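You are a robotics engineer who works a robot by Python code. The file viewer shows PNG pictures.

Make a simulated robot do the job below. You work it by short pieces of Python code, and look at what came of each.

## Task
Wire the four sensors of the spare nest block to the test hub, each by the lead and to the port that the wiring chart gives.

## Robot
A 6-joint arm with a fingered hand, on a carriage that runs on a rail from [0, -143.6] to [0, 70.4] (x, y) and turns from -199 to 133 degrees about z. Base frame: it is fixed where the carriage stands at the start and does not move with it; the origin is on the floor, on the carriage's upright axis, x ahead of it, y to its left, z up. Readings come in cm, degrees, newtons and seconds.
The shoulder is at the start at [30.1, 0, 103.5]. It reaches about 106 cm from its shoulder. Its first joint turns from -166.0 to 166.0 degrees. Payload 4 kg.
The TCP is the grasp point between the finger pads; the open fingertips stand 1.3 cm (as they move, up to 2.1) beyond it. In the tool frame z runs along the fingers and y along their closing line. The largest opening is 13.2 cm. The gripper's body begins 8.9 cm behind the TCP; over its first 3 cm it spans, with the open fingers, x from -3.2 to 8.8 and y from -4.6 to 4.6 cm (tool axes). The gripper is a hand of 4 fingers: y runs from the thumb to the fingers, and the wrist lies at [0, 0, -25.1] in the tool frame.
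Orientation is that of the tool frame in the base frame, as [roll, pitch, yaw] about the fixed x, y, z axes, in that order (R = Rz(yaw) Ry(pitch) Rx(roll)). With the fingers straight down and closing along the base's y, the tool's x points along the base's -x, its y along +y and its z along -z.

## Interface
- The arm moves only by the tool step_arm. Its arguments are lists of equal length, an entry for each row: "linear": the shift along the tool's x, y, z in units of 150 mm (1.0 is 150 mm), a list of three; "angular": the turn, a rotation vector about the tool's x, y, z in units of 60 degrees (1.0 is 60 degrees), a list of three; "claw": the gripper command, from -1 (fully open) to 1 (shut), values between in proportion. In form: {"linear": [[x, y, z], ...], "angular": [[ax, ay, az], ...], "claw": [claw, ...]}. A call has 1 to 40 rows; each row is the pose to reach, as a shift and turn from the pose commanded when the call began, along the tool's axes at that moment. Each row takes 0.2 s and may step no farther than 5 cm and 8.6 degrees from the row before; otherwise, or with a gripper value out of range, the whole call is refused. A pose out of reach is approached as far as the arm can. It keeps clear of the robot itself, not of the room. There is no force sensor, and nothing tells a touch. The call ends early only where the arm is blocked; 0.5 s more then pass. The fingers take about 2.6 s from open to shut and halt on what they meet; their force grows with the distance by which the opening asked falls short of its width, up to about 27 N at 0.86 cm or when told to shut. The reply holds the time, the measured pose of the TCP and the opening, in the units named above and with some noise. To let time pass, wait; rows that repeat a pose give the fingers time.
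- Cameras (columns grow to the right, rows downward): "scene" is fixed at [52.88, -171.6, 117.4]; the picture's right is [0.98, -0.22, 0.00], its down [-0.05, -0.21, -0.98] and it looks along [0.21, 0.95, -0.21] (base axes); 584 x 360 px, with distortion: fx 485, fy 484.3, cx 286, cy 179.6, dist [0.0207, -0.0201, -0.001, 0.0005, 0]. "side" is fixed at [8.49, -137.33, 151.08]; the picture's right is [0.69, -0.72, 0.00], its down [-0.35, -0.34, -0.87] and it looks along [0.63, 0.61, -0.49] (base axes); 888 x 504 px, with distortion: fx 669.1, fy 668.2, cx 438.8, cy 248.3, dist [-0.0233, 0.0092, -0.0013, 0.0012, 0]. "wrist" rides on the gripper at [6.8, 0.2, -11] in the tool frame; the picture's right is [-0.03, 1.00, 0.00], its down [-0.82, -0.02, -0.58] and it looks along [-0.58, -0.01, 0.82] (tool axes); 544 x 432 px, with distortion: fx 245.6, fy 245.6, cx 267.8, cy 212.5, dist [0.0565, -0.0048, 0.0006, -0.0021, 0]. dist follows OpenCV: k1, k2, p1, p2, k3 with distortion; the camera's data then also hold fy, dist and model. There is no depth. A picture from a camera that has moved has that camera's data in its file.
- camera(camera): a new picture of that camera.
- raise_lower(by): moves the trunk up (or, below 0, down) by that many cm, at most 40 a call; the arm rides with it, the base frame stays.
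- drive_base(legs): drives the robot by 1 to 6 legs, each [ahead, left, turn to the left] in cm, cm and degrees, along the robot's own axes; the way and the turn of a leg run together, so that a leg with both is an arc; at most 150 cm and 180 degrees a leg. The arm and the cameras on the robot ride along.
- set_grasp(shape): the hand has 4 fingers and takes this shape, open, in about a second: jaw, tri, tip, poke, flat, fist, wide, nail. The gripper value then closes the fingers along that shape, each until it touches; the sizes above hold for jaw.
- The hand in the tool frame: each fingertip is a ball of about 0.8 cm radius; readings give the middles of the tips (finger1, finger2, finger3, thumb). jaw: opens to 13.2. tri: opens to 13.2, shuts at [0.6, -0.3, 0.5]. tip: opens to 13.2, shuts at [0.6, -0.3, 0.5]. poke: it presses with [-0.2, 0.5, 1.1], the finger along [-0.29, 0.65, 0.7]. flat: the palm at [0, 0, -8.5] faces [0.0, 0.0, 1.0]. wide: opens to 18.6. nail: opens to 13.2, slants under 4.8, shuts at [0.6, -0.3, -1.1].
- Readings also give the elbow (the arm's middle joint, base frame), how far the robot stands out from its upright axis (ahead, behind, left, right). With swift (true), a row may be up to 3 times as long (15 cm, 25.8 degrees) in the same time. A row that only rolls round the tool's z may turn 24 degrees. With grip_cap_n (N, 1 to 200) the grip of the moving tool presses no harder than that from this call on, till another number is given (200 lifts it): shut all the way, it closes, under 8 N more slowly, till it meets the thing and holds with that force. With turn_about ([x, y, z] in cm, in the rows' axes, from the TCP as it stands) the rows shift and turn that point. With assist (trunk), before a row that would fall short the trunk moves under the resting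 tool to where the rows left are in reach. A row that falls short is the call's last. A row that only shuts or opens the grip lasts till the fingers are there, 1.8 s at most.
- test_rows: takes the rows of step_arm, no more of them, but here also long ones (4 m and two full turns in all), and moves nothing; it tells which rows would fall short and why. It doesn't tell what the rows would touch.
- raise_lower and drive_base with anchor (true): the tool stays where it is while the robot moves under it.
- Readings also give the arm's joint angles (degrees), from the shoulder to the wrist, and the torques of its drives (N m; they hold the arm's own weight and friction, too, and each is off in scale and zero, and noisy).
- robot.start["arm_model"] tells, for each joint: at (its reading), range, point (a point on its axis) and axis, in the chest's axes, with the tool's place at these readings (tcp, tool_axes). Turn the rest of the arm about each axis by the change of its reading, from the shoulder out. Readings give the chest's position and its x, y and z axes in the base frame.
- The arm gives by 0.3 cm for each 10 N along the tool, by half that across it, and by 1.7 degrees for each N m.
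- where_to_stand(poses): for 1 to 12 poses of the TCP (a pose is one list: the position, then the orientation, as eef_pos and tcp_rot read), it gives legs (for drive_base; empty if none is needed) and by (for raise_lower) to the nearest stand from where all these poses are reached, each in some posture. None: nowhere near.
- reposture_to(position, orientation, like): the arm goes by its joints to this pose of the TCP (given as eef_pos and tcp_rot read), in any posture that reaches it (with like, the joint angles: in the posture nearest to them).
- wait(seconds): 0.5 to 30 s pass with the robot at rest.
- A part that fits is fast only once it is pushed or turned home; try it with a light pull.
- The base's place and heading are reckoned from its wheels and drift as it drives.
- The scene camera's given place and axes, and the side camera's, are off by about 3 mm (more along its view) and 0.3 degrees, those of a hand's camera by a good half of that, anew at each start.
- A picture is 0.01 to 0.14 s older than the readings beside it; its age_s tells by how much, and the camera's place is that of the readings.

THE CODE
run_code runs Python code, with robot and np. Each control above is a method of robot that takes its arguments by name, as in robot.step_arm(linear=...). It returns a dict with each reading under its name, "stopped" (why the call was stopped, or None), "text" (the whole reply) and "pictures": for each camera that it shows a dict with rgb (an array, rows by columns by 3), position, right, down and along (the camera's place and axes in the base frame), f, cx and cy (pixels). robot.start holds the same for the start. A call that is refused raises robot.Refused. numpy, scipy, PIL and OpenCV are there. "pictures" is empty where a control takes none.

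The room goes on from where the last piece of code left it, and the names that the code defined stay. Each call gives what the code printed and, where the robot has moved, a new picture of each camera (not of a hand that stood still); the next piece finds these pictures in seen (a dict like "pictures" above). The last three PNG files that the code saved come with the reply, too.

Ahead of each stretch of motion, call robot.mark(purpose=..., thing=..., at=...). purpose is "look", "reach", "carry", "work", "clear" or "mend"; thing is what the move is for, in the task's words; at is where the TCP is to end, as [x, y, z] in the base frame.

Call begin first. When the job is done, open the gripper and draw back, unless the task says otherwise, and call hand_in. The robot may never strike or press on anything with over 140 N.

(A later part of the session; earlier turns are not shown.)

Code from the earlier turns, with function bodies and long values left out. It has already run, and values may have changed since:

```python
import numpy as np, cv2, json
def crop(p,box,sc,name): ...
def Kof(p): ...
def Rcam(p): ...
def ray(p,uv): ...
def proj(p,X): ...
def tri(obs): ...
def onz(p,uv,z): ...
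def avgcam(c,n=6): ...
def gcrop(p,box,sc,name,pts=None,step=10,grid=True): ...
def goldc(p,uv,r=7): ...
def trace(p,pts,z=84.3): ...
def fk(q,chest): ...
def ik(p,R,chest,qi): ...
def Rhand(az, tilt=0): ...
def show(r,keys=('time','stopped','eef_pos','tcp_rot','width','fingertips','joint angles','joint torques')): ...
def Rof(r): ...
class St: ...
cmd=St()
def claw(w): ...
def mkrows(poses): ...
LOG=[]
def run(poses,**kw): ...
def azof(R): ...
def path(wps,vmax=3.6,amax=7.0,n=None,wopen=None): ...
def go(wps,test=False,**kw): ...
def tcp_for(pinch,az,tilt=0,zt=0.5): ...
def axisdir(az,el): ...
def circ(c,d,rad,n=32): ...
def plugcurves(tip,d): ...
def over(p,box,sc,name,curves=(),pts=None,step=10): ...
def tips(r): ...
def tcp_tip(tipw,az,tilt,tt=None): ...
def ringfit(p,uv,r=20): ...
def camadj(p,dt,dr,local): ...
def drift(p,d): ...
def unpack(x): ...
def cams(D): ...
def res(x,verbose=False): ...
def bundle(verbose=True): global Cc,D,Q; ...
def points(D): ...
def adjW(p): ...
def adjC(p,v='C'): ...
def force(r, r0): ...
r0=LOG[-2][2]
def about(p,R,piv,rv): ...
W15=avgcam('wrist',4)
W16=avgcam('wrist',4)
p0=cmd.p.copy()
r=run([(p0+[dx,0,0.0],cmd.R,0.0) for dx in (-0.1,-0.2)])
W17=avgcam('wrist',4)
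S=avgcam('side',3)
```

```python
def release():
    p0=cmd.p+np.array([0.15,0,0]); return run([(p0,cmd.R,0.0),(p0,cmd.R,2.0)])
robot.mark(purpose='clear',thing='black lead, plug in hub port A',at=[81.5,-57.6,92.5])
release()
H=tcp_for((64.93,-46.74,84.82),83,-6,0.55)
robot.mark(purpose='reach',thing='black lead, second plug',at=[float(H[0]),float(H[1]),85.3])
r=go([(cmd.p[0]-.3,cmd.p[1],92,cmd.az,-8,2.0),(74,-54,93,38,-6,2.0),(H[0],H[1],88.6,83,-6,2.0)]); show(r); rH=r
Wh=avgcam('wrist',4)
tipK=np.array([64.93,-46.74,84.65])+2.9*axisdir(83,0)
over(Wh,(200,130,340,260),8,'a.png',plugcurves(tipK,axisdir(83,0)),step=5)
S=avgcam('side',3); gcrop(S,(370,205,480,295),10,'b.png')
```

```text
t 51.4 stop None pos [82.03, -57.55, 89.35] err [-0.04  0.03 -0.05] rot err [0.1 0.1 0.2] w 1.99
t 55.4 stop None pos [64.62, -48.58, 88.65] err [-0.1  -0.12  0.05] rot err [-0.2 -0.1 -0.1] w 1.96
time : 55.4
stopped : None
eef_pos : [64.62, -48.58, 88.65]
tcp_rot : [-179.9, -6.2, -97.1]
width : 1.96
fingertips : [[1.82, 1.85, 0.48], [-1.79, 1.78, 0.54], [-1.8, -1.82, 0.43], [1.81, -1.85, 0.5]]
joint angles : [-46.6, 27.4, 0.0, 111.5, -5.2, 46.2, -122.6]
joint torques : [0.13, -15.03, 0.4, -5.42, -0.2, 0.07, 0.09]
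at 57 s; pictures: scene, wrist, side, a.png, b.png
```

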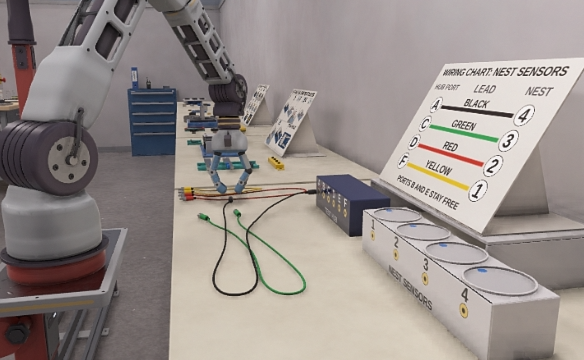

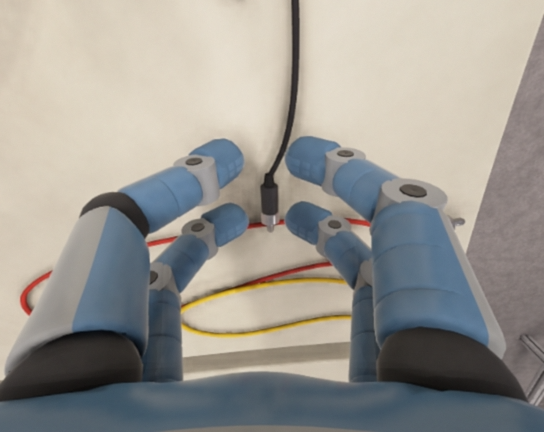

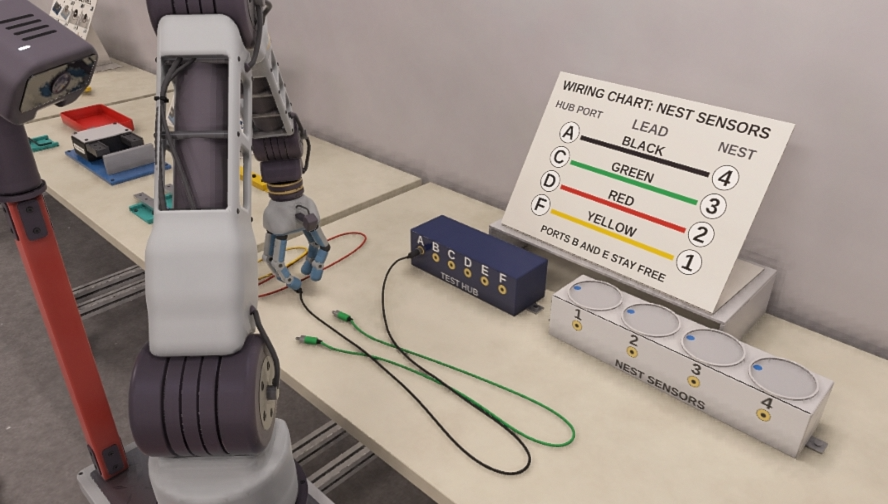

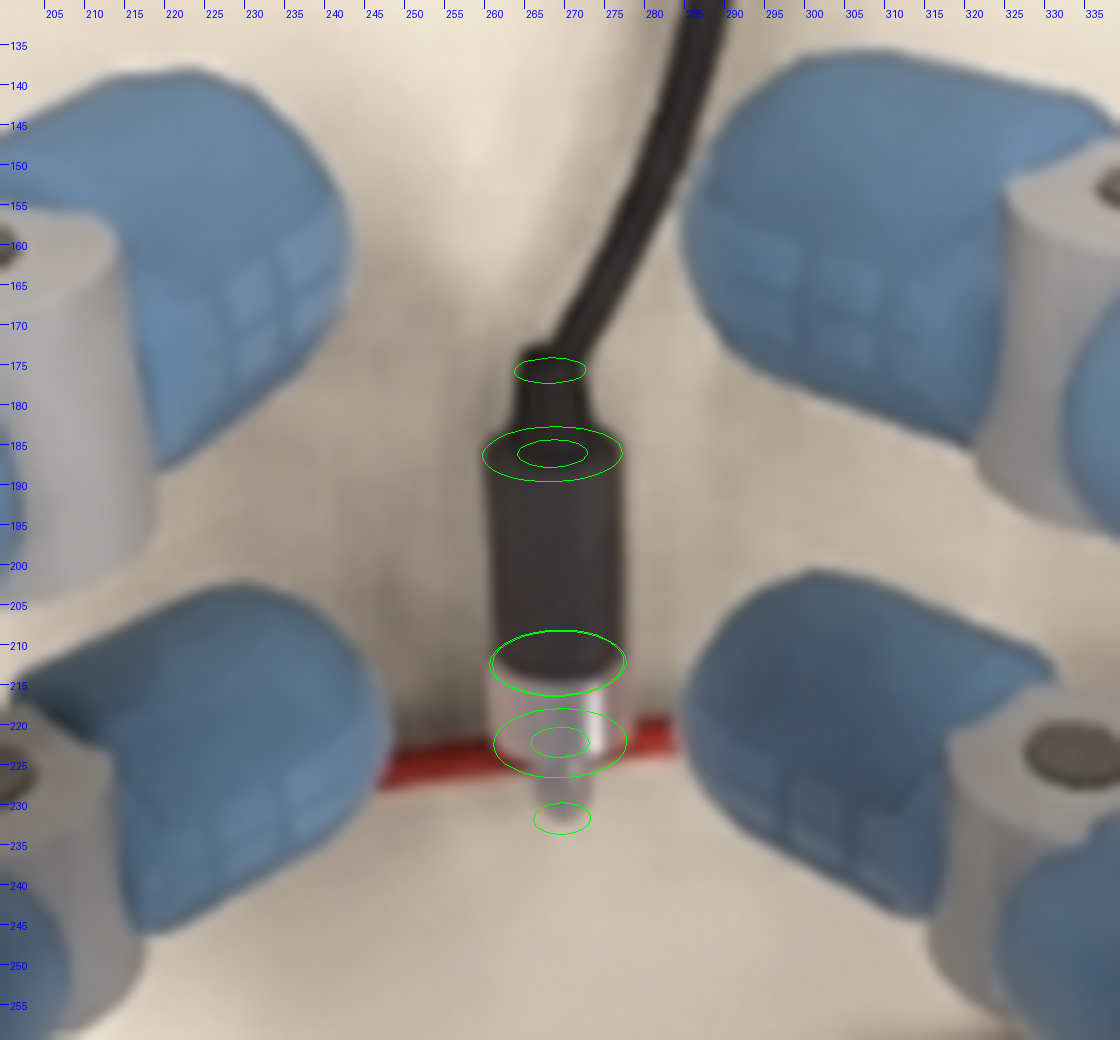

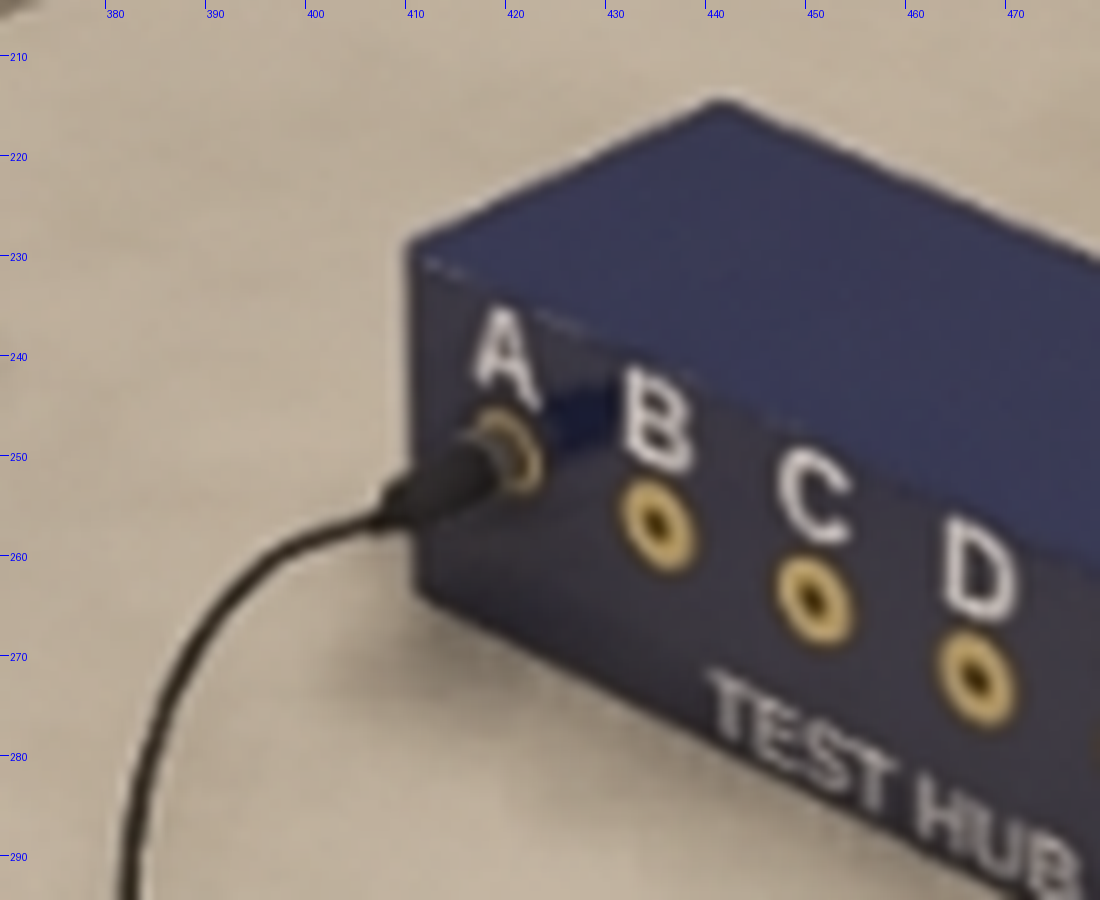

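```python
MP=np.array([6.82,0.17,-11.06])
def view(n=4,rr=None):
    p=avgcam('wrist',n); rr=rr or LOG[-1][2]; p['position']=cmd.p+Rof(rr)@MP+np.array([-0.08,0,0.05]); return adjW(p)
def rel(p): 
    q=dict(p); q['position']=cmd.p+Rof(LOG[-1][2])@MP+np.array([-0.08,0,0.05]); return adjW(q)
def plug_from(V,pin,bound,rear,z=84.75):
    a=onz(V,pin,z);b=onz(V,bound,z+.6);c=onz(V,rear,z+.6)
    d=(a-c)[:2];d/=np.linalg.norm(d);az=np.degrees(np.arctan2(d[1],d[0]))
    mid=(b+c)/2; pinch=np.r_[mid[:2]-d*0.12,z]
    print('pin-bound',np.linalg.norm((a-b)[:2]).round(2),'body',np.linalg.norm((b-c)[:2]).round(2),'az',az.round(1),'pinch',pinch.round(2)); return pinch,az
V=rel(Wh); pinch,az=plug_from(V,(269.8,229.3),(269.3,214.8),(268.4,188.7),84.8)
T=tcp_for(pinch,az,-6,0.55)+np.array([0.08,0,0]);T[2]=85.3;print(T)
r=go([(T[0],T[1],86.6,az,-6,2.0),(*T,az,-6,2.0)],vmax=1.2); show(r);print(force(r,rH))
Wg=view(); gcrop(Wg,(200,160,330,290),8,'a.png',step=5)
```

```text
pin-bound 1.59 body 1.97 az 83.2 pinch [ 64.75 -46.52  84.8 ]
[ 64.62880067 -48.24492792  85.3       ]
t 61.1 stop None pos [64.64, -48.16, 85.58] err [0.01 0.08 0.28] rot err [-0.1 -0.2  0.2] w 1.99
time : 61.1
stopped : None
eef_pos : [64.64, -48.16, 85.58]
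tcp_rot : [-179.8, -6.1, -96.6]
width : 1.99
fingertips : [[1.82, 1.85, 0.48], [-1.79, 1.78, 0.54], [-1.8, -1.82, 0.43], [1.81, -1.85, 0.5]]
joint angles : [-46.9, 30.4, 0.0, 112.2, -5.5, 42.4, -122.2]
joint torques : [0.13, -13.43, 0.38, -3.87, 0.04, -0.19, 0.01]
[-0.2  1.5 -4.6]
at 62 s; pictures: scene, wrist, side, a.png
```

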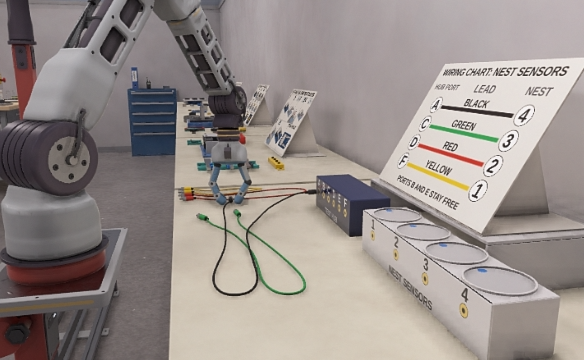

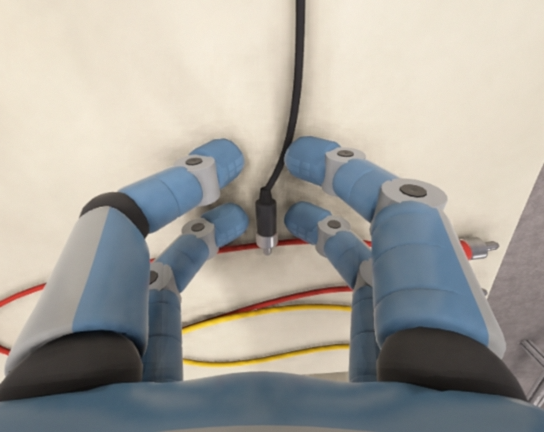

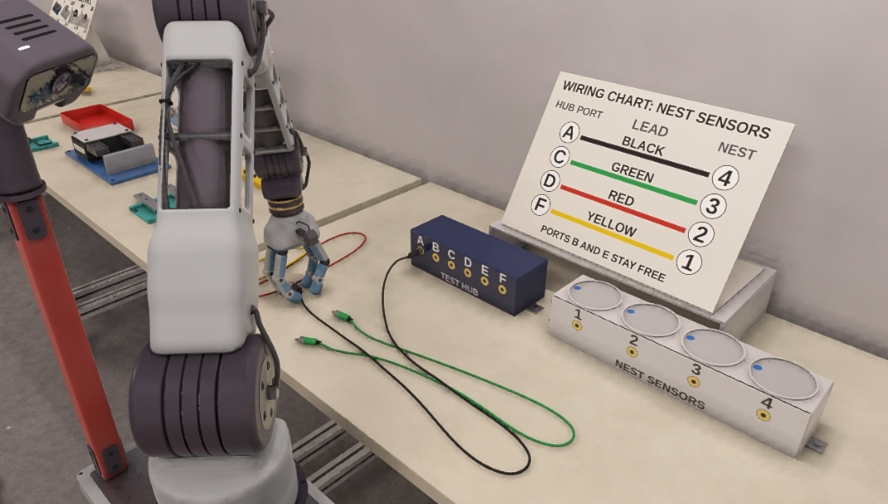

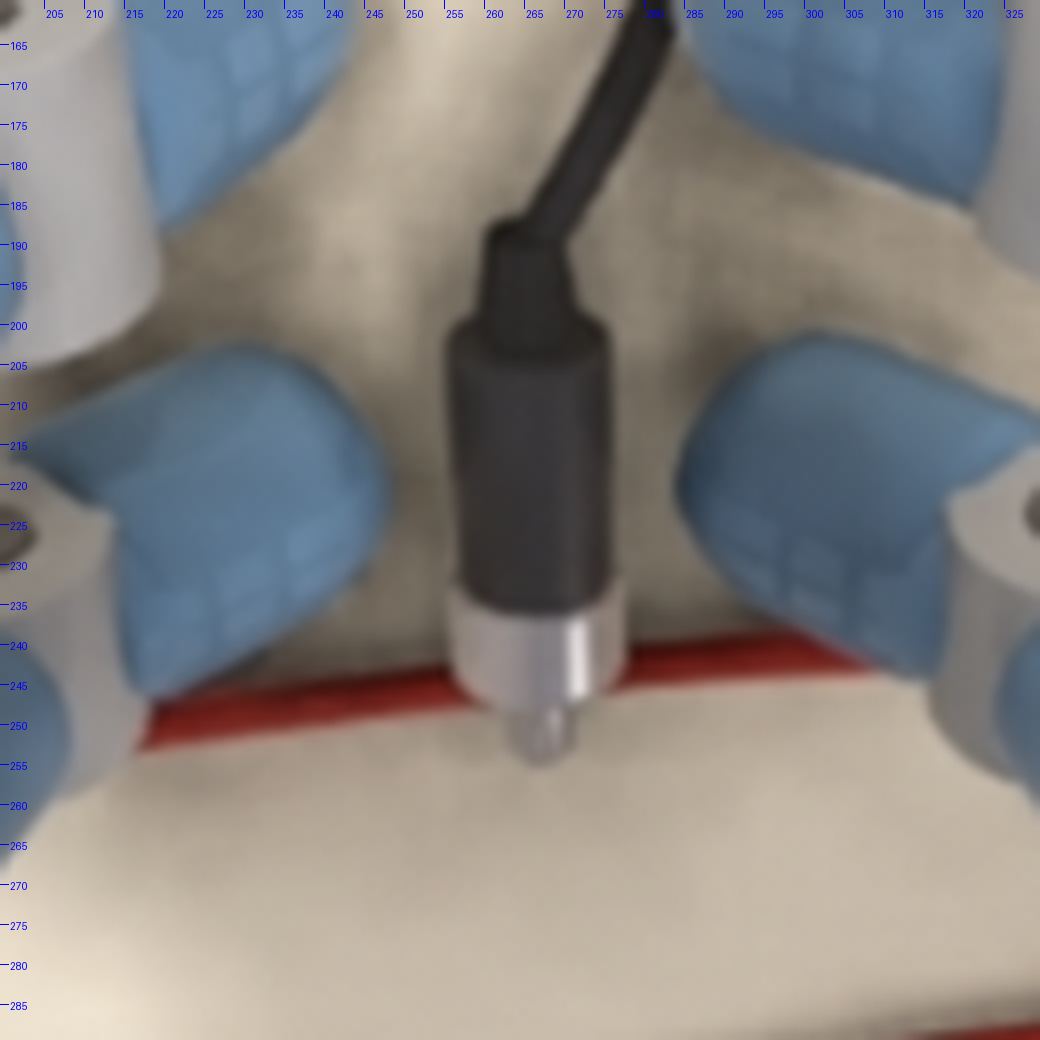

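```python
Tg=cmd.p-0.12*axisdir(az,0)+np.array([0,0,-0.03])
r=run([(Tg,cmd.R,2.0),(Tg,cmd.R,0.0)]); show(r);print(force(r,rH))
Wg=view(2); gcrop(Wg,(200,160,330,290),8,'a.png',step=5)
robot.mark(purpose='carry',thing='black lead, second plug to nest sensor 4',at=[81,-122.3,89.4])
r=run([(Tg+np.array([0,0,dz]),cmd.R,0.0) for dz in (0.5,1.3,2.2,3.2,4.1)]); show(r)
Wl=view(3); gcrop(Wl,(200,160,330,290),8,'b.png',step=5)
```

```text
t 66.2 stop None pos [64.53, -48.21, 85.62] err [-0.08  0.15  0.35] rot err [ 0.1 -0.1  0.1] w 0.01
time : 66.2
stopped : None
eef_pos : [64.53, -48.21, 85.62]
tcp_rot : [-179.9, -5.9, -96.7]
width : 0.01
fingertips : [[1.81, 0.81, 0.7], [-1.84, 1.34, 0.41], [-1.78, -1.18, 0.44], [1.72, -0.39, 0.67]]
joint angles : [-46.8, 30.2, 0.0, 112.5, -5.4, 42.1, -122.4]
joint torques : [0.22, -12.68, 0.52, -3.45, -0.42, 0.37, 0.09]
[ 0.  -1.3 -4.6]
t 68.0 stop None pos [64.6, -48.35, 89.49] err [-0.01  0.01  0.12] rot err [-0.2 -0.2  0. ] w 0.01
time : 68.0
stopped : None
eef_pos : [64.6, -48.35, 89.49]
tcp_rot : [-179.8, -6.2, -96.8]
width : 0.01
fingertips : [[1.83, 0.74, 0.62], [-1.79, 1.04, 0.42], [-1.76, -1.01, 0.4], [1.78, -0.2, 0.49]]
joint angles : [-46.8, 26.7, 0.0, 111.2, -5.1, 47.1, -122.9]
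joint torques : [-0.25, -14.88, 0.43, -5.82, -0.2, 0.14, 0.09]
at 68 s; pictures: scene, wrist, side, a.png, b.png
```

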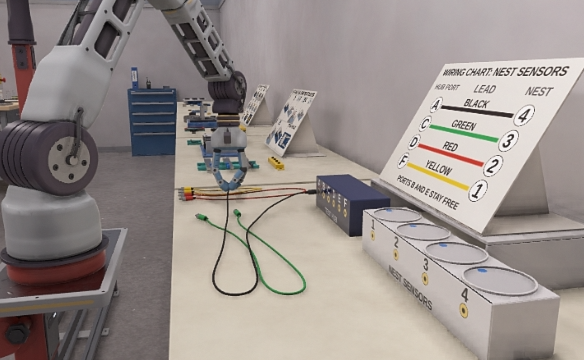

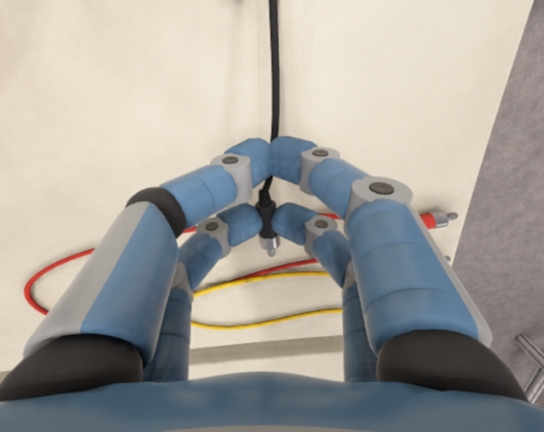

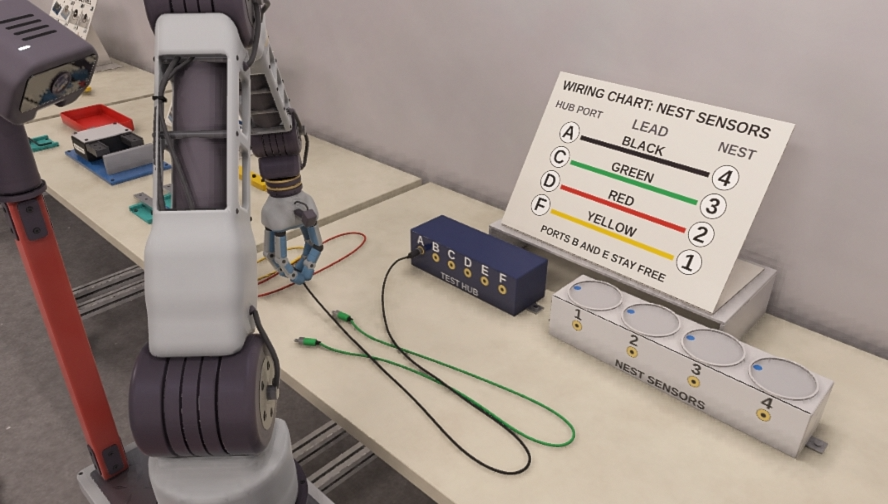

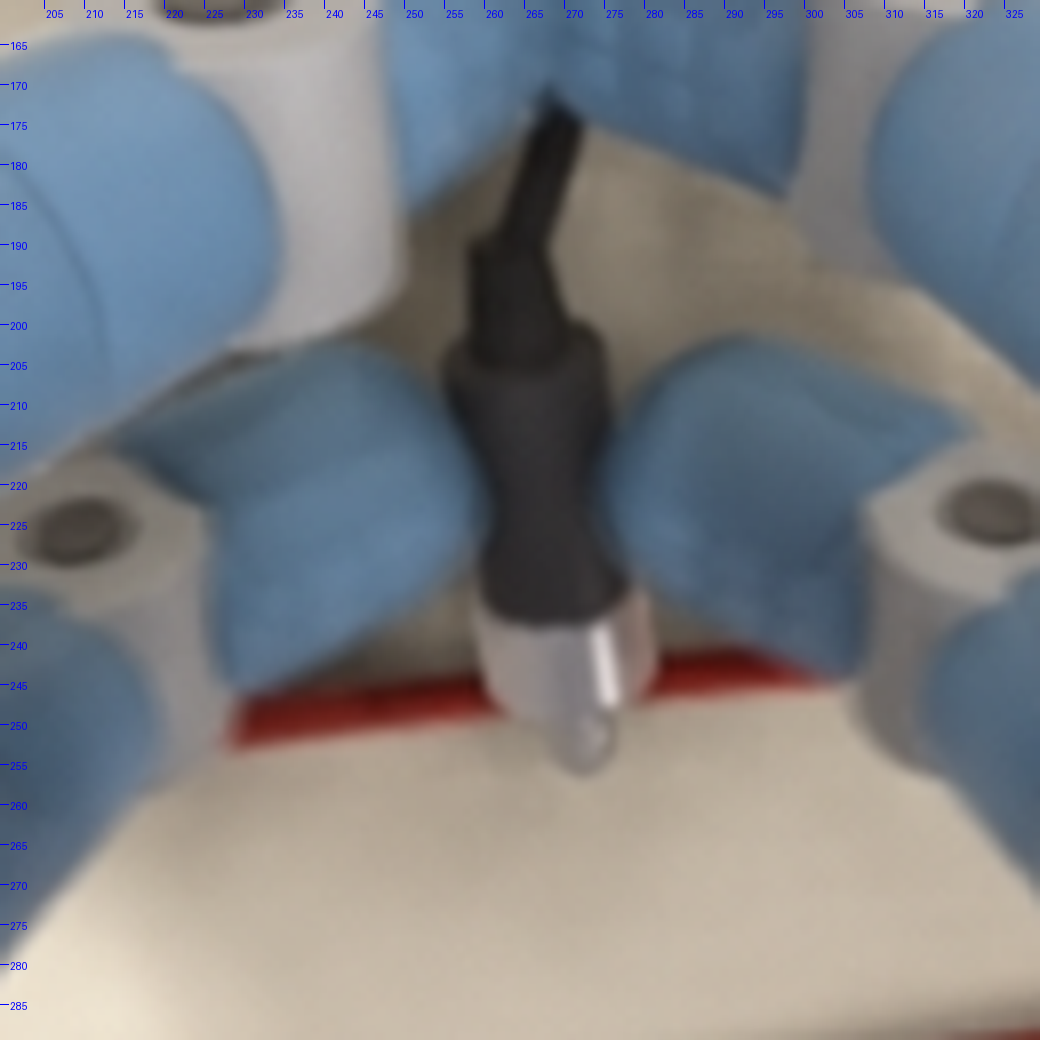

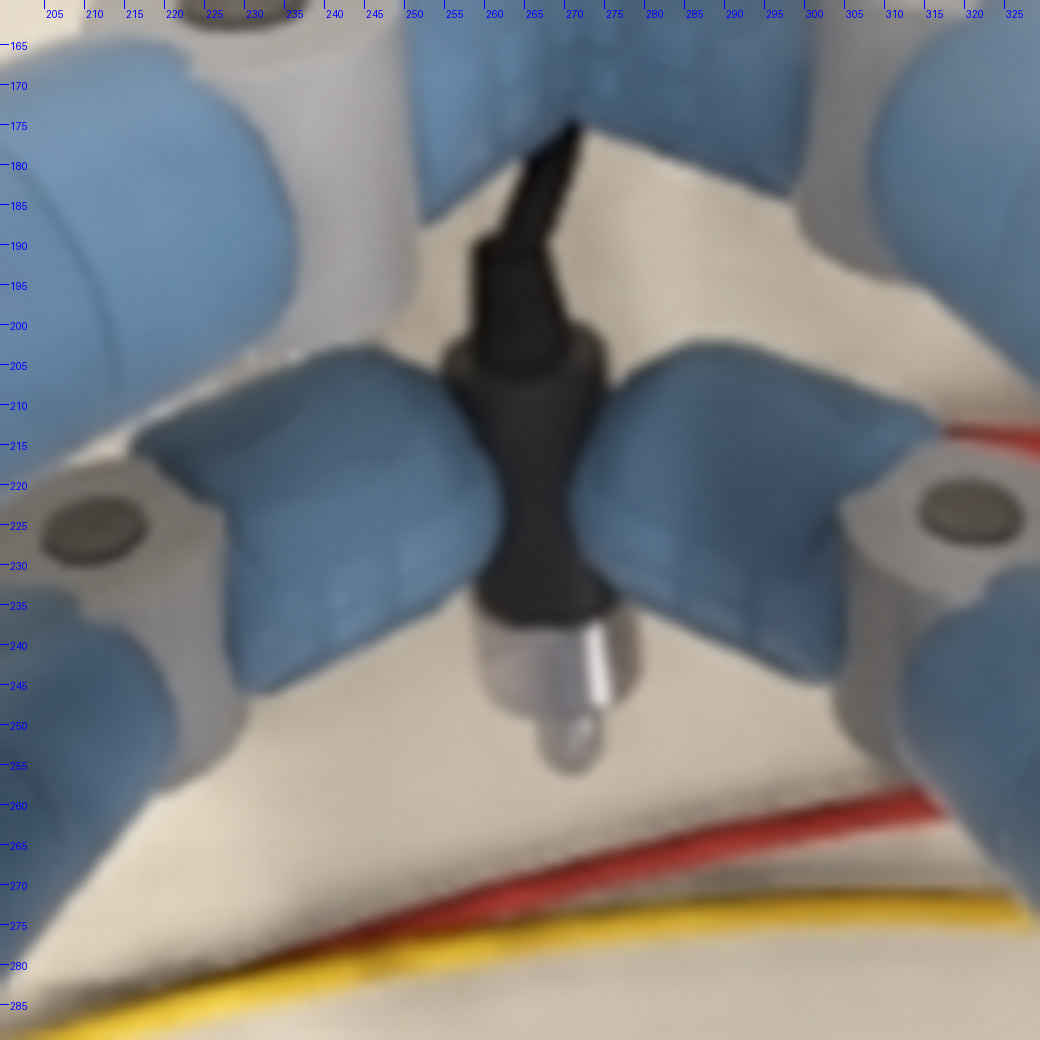

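```python
def inhand(V,pin,rear,dz=0.70):
    z=cmd.p[2]+0.05-dz; a=onz(V,pin,z);b=onz(V,rear,z); Rm=Rof(LOG[-1][2]); p=cmd.p+[-0.08,0,0.05]
    yaw=(np.degrees(np.arctan2(*(a-b)[1::-1]))-azof(Rm)+180)%360-180
    t=Rm.T@(a-p); print('pin centre in tool',t.round(2),'yaw in hand',yaw.round(1),'len',np.linalg.norm(a-b).round(2)); return t,yaw
pinT,yaw=inhand(Wl,(270.8,252.6),(263.3,190.5))
def standoff(k,gap,pinT,yaw,tilt=-6):
    return Q[k]+[-gap-0.24,0,0]-Rhand(-yaw,tilt)@pinT-np.array([-0.08,0,0.05])
G=standoff('4',1.6,pinT,yaw);print(G,Q['4'])
wps=[(66.5,-53,95,70,-6,0),(71,-78,98,30,-6,0),(73.5,-108,94,0,-6,0),(G[0]-3,G[1]+.5,G[2]+.4,-yaw,-6,0),(*G,-yaw,-6,0)]
go(wps,test=True,vmax=3.2)
r=go(wps,vmax=3.2); show(r); r0=r
Wa=view(4); gcrop(Wa,(200,180,330,310),8,'a.png',step=5)
Ca=avgcam('scene',6); gcrop(Ca,(400,280,490,340),13,'b.png',step=5)
```

```text
pin centre in tool [-4.42  0.29  0.22] yaw in hand 4.5 len 4.29
[  79.77071395 -122.27491856   89.4344834 ] [  85.90921801 -122.32766865   88.80072888]
28 every row is in reach
fingertips at the last pose, as now bent (base frame): [[78.0, -121.5, 89.0], [81.6, -121.5, 88.9], [81.4, -123.5, 88.9], [77.9, -122.4, 89.1]]
t 74.3 stop None pos [79.79, -122.33, 89.48] err [ 0.02 -0.06  0.05] rot err [0.  0.3 0.2] w 0.01
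time : 74.3
stopped : None
eef_pos : [79.79, -122.33, 89.48]
tcp_rot : [-180.0, -6.3, 175.7]
width : 0.01
fingertips : [[1.79, 0.73, 0.67], [-1.86, 1.09, 0.53], [-1.78, -1.06, 0.47], [1.74, -0.28, 0.65]]
joint angles : [37.1, 43.4, 0.0, 79.6, -3.9, 62.3, -120.9]
joint torques : [0.48, -20.48, 0.5, -6.75, -0.12, 0.11, -0.01]
at 74 s; pictures: scene, wrist, side, a.png, b.png
```

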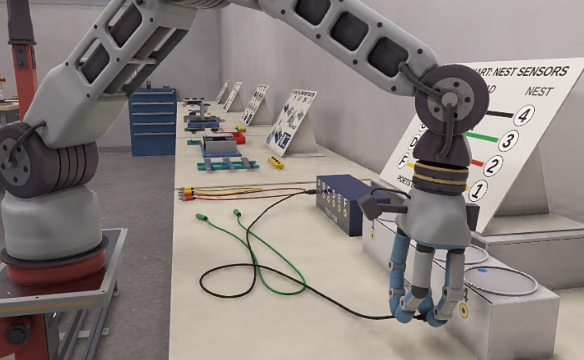

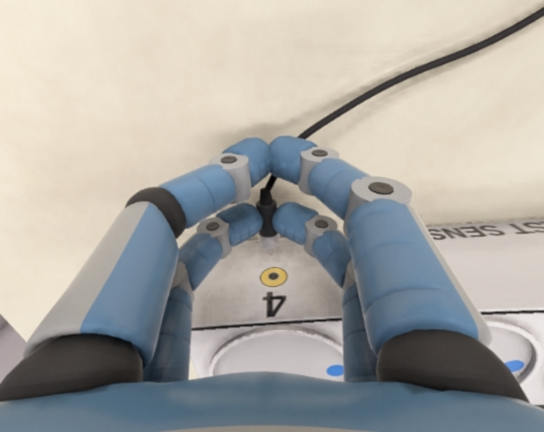

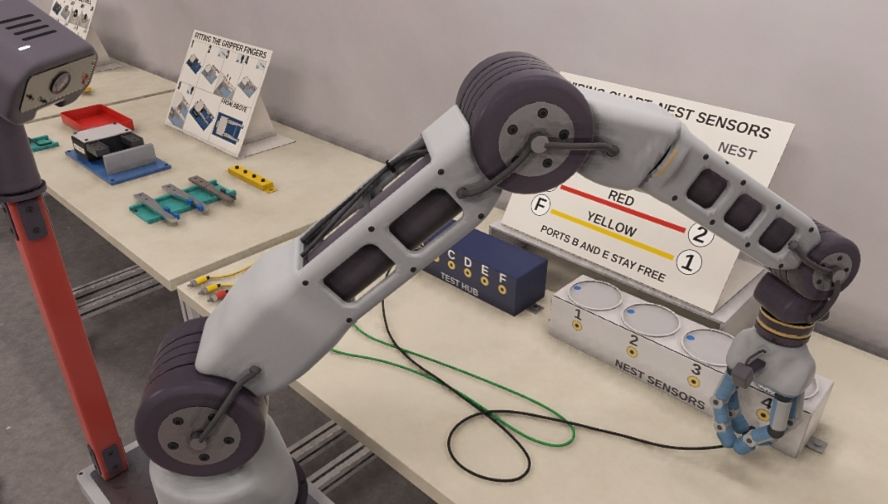

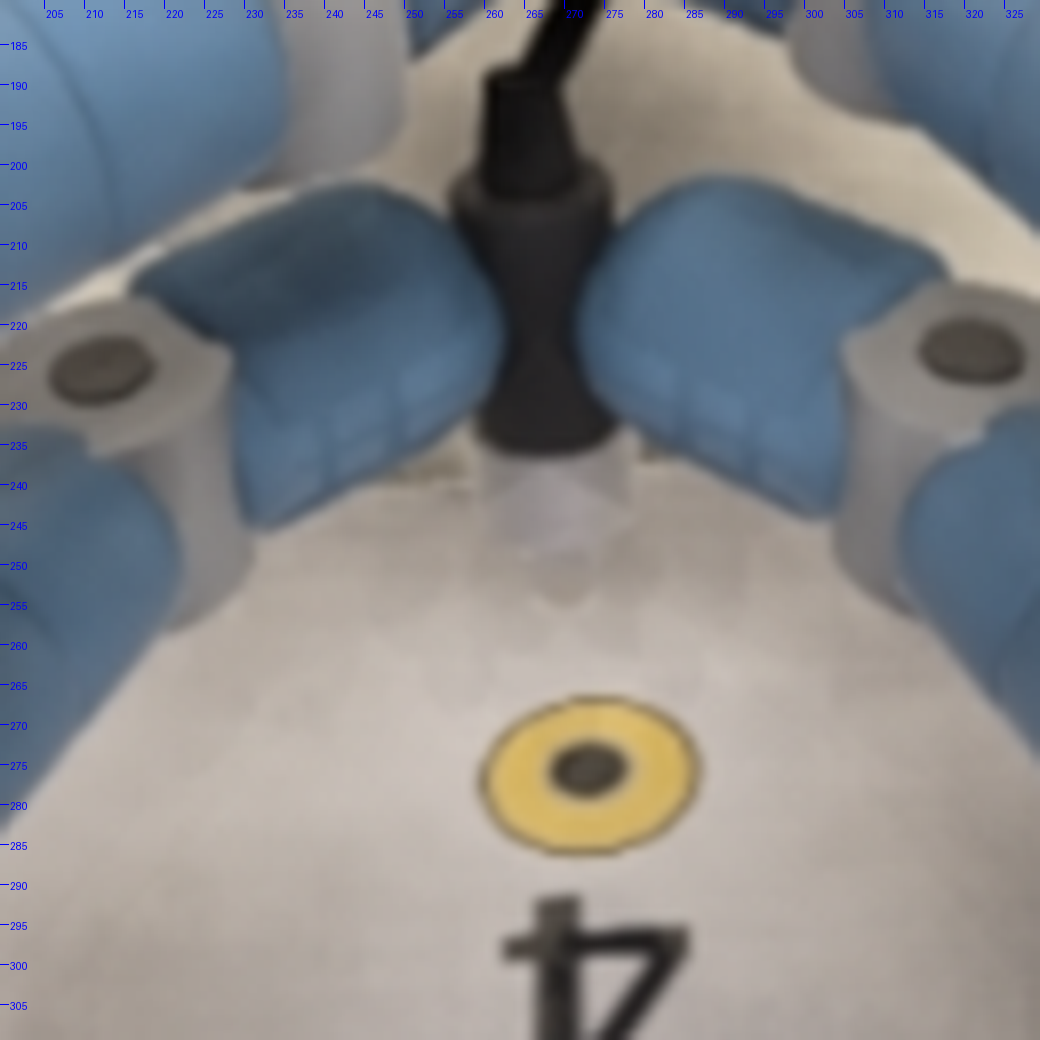

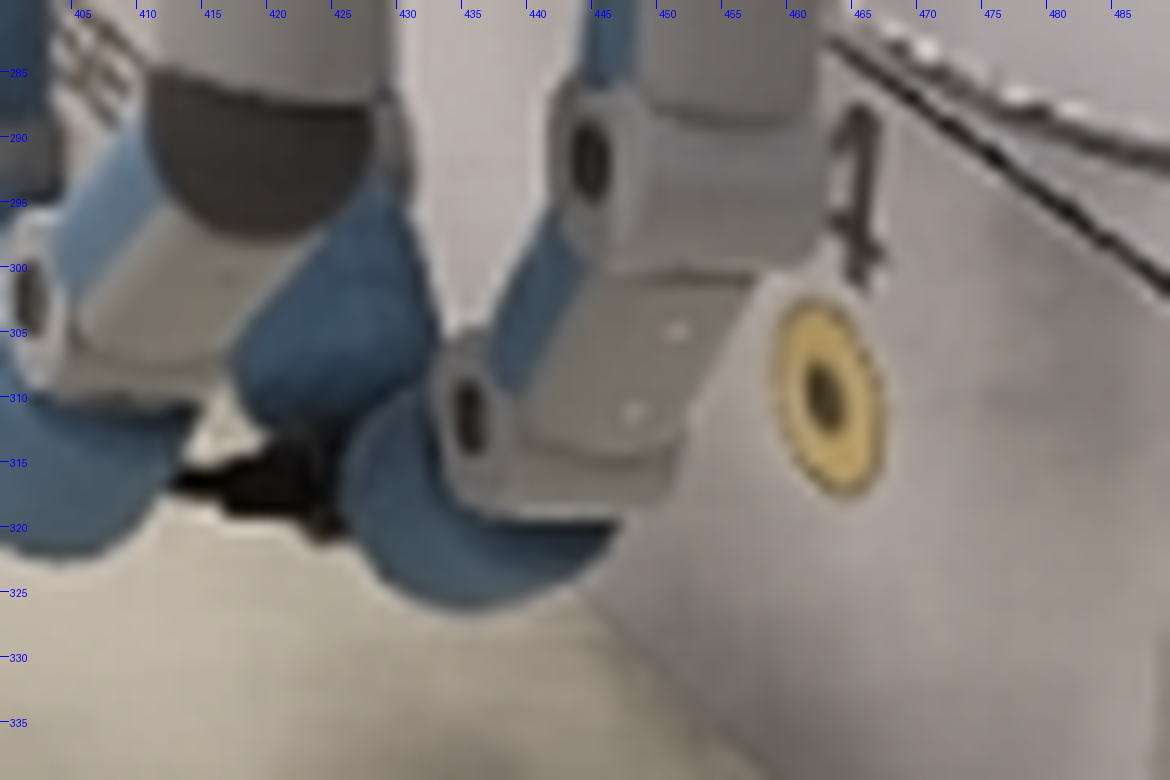

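```python
PM=[(0.24,0.9,0.24),(0.9,1.8,0.64),(1.8,3.85,0.6),(3.85,4.55,0.3)]
CA=adjC(Ca)
o=ringfit(Wa,(273,276),22);print([(t[0].round(2),round(t[1],1),round(t[2],1)) for t in o])
Xs,e=tri([(Wa,o[1][0]),(CA,goldc(Ca,(463.3,310),9))]);print('socket',Xs.round(2),e,Q['4'].round(2), 'on z',onz(Wa,o[1][0],88.8).round(2))
Xr,e=tri([(Wa,(264.8,189.2)),(CA,(416.5,317.2))]);print('rear',Xr.round(2),e)
z=Xr[2]; a=onz(Wa,(269.8,251.6),z); d=(a-Xr)/np.linalg.norm(a-Xr); print(a.round(2),np.linalg.norm(a-Xr),np.degrees(np.arctan2(d[1],d[0])))
over(Wa,(230,180,310,295),9,'a.png',plugcurves(a+.24*d,d),step=5)
over(CA,(400,295,475,335),15,'b.png',plugcurves(a+.24*d,d),pts=[Q['4']],step=5)
# the same model on the first plug, which went in well
V7=Cc['W7'];a7=onz(V7,(268.8,255.2),88.74);b7=onz(V7,(264.6,193.6),88.74);d7=(a7-b7)/np.linalg.norm(a7-b7);print(np.linalg.norm(a7-b7))
over(V7,(230,180,310,295),9,'c.png',plugcurves(a7+.24*d7,d7),step=5)
```

```text
[(array([273.3 , 276.55]), 18.2, 25.6), (array([273.23, 275.85]), 8.1, 11.1)]
socket [  85.89 -122.4    88.85] [array([ 0. , -0.4]), array([ 0.2, -0.2])] [  85.91 -122.33   88.8 ] on z [  85.97 -122.4    88.8 ]
rear [  79.73 -122.29   88.56] [array([ 0.2, -1. ]), array([ 0.4, -0.2])]
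[  84.13 -122.45   88.56] 4.409299573225438 -2.082870516761624
4.324228774358944
at 74 s; pictures: a.png, b.png, c.png
```

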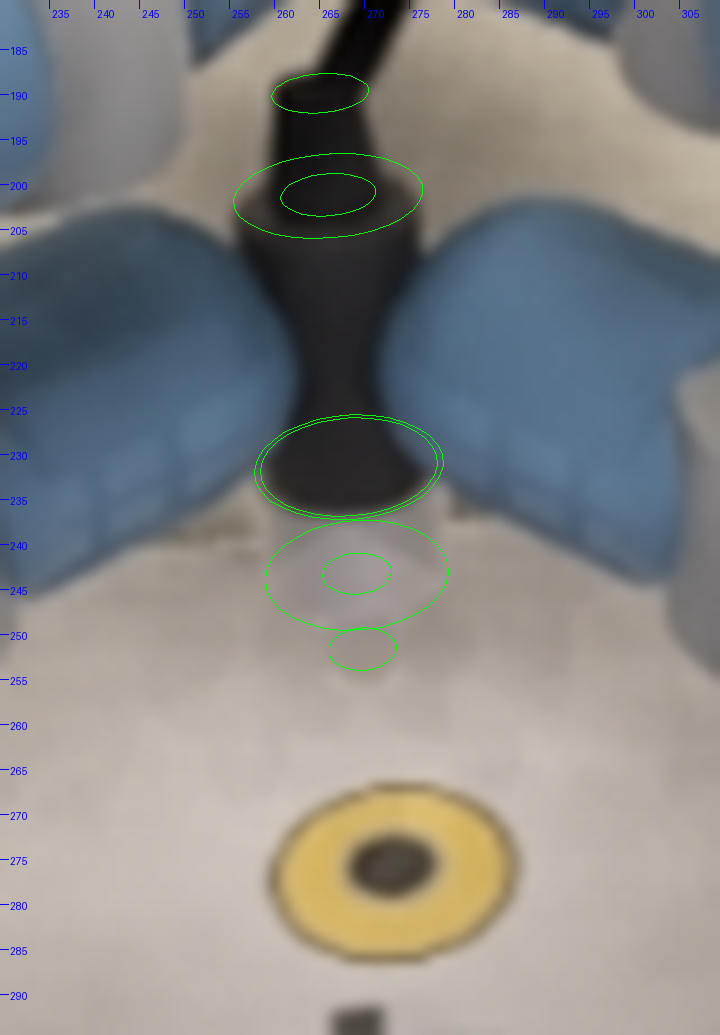

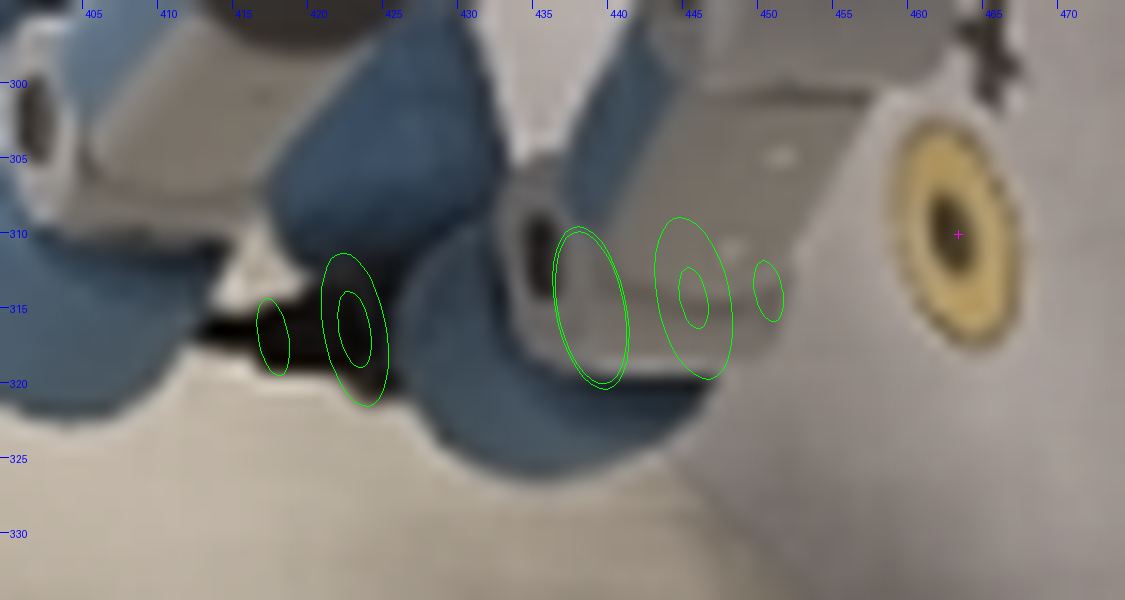

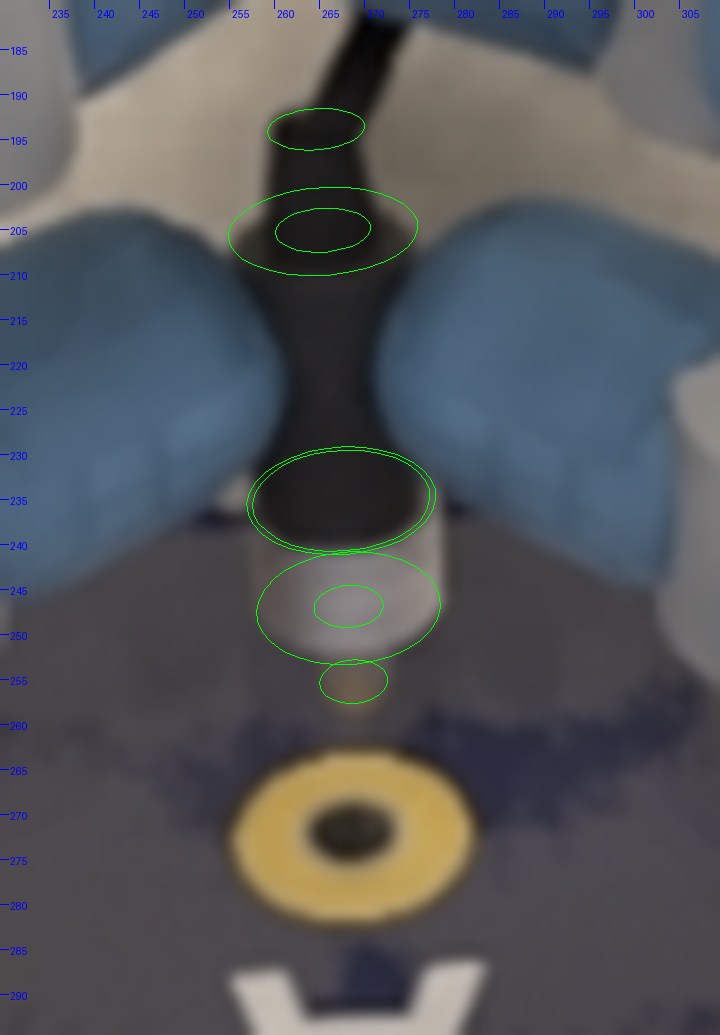

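```python
def enter(pin,azp,sock,depth=0.45,pitch=0):
    pin=np.array(pin,float); sock=np.array(sock,float); gap=sock[0]-(pin[0]+0.24); off=np.array([0,sock[1]-pin[1],sock[2]-pin[2]])
    P_=[]; xs=[.2*gap,.5*gap,gap-.3,gap,gap+depth*.55,gap+depth]; fs=[.45,.9,1,1,1,1]
    for x,f in zip(xs,fs):
        p,R=about(cmd.p,cmd.R,pin,np.array([0,pitch,-azp])*f); P_.append((p+off*f+[x,0,0],R,0.0))
    r=run(P_); cmd.az-=azp; cmd.tilt-=pitch; print('F',force(r,r0),r['fingertips']); return r
robot.mark(purpose='work',thing='black lead, press second plug into nest sensor 4',at=[82.3,-122.4,89.6])
r=enter((84.04,-122.45,88.67),-2.1,(85.9,-122.40,88.83),0.5)
Wb=view(3); gcrop(Wb,(200,170,330,300),8,'a.png',step=5)
Cb=avgcam('scene',3); gcrop(Cb,(400,280,490,340),13,'b.png',step=5)
```

```text
t 76.1 stop None pos [81.87, -122.4, 89.56] err [-0.02 -0.02 -0.03] rot err [ 0.1  0.2 -0.3] w 0.01
F [-0.   0.1  0. ] [[1.93, 0.57, 0.58], [-1.82, 0.66, 0.25], [-1.76, -0.49, 0.28], [1.86, -0.35, 0.5]]
at 79 s; pictures: scene, wrist, side, a.png, b.png
```

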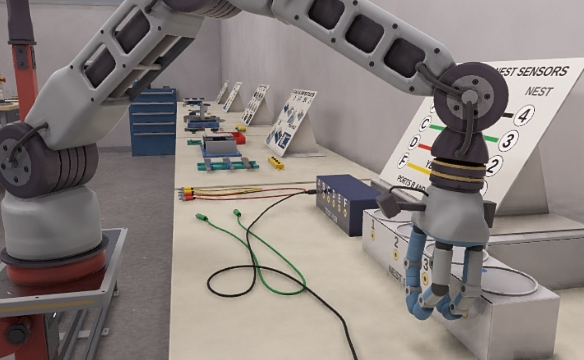

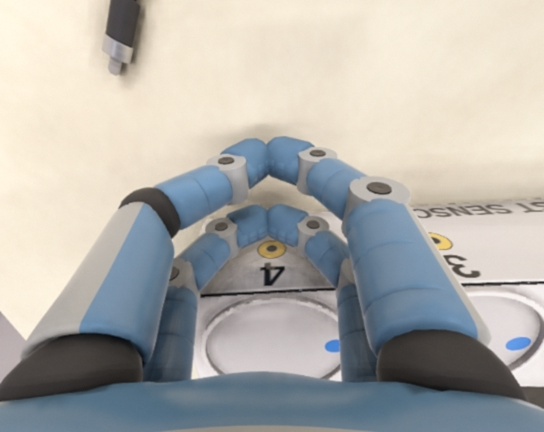

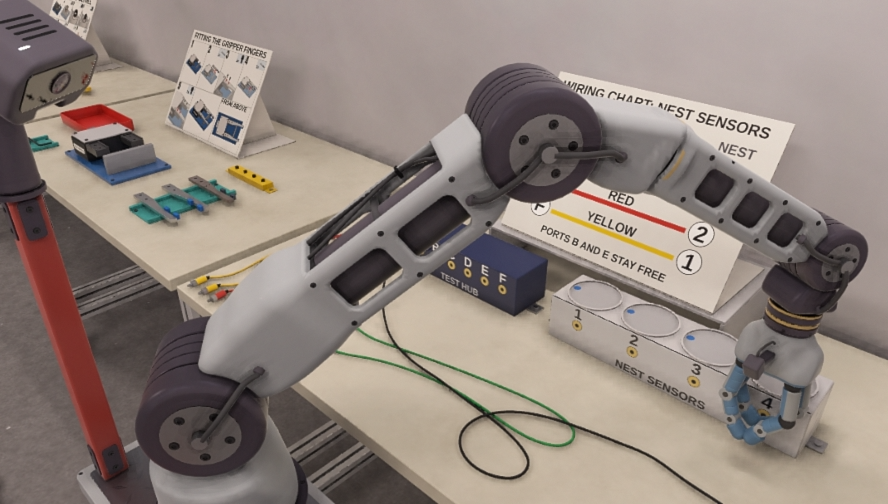

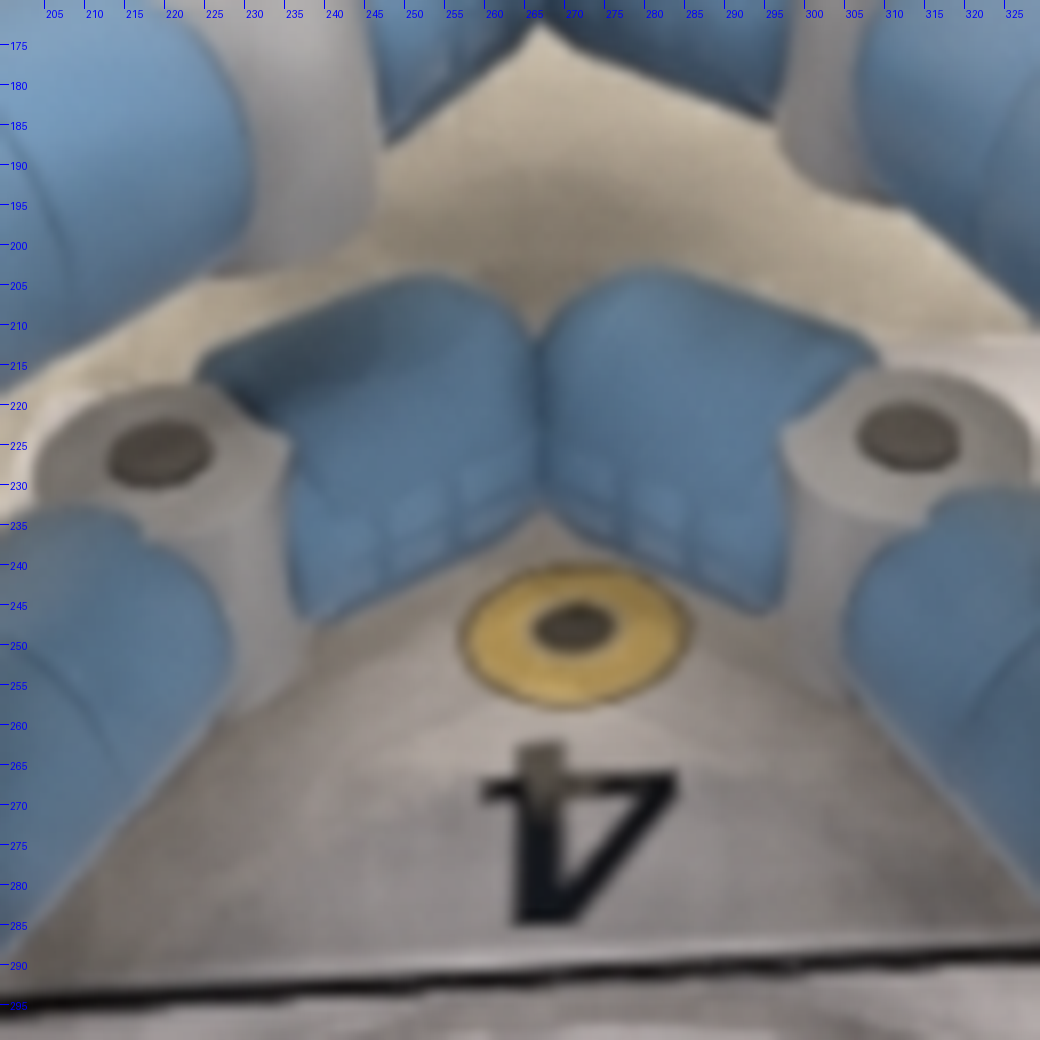

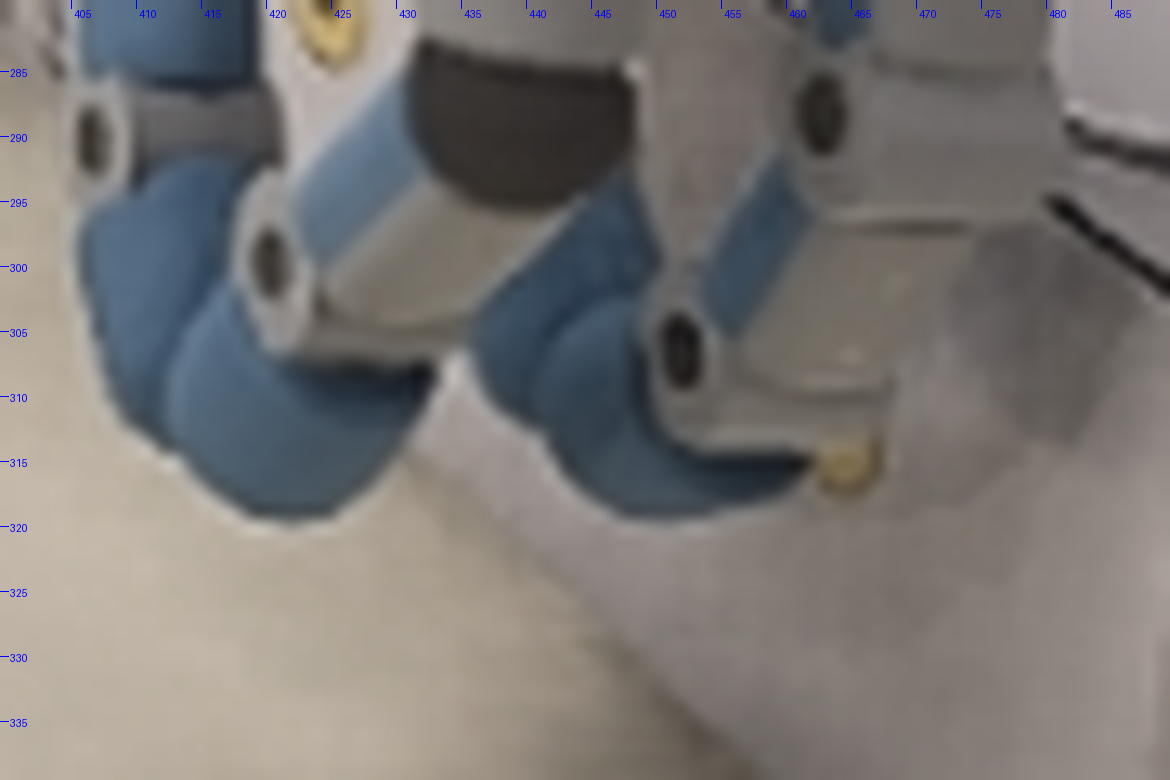

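```python
Wb=view(3); gcrop(Wb,(80,0,180,90),10,'a.png',step=5)
for n,uv,z in [('pin',(115.3,68),84.75),('bound',(117,43),85.35),('body',(122,3),85.35)]: print(n,onz(Wb,uv,z).round(2))
S=avgcam('side',2); gcrop(S,(300,290,888,504),2,'b.png',step=20)
```

```text
pin [  75.68 -130.46   84.75]
bound [  74.64 -129.62   85.35]
body [  73.13 -128.75   85.35]
at 82 s; pictures: a.png, b.png
```

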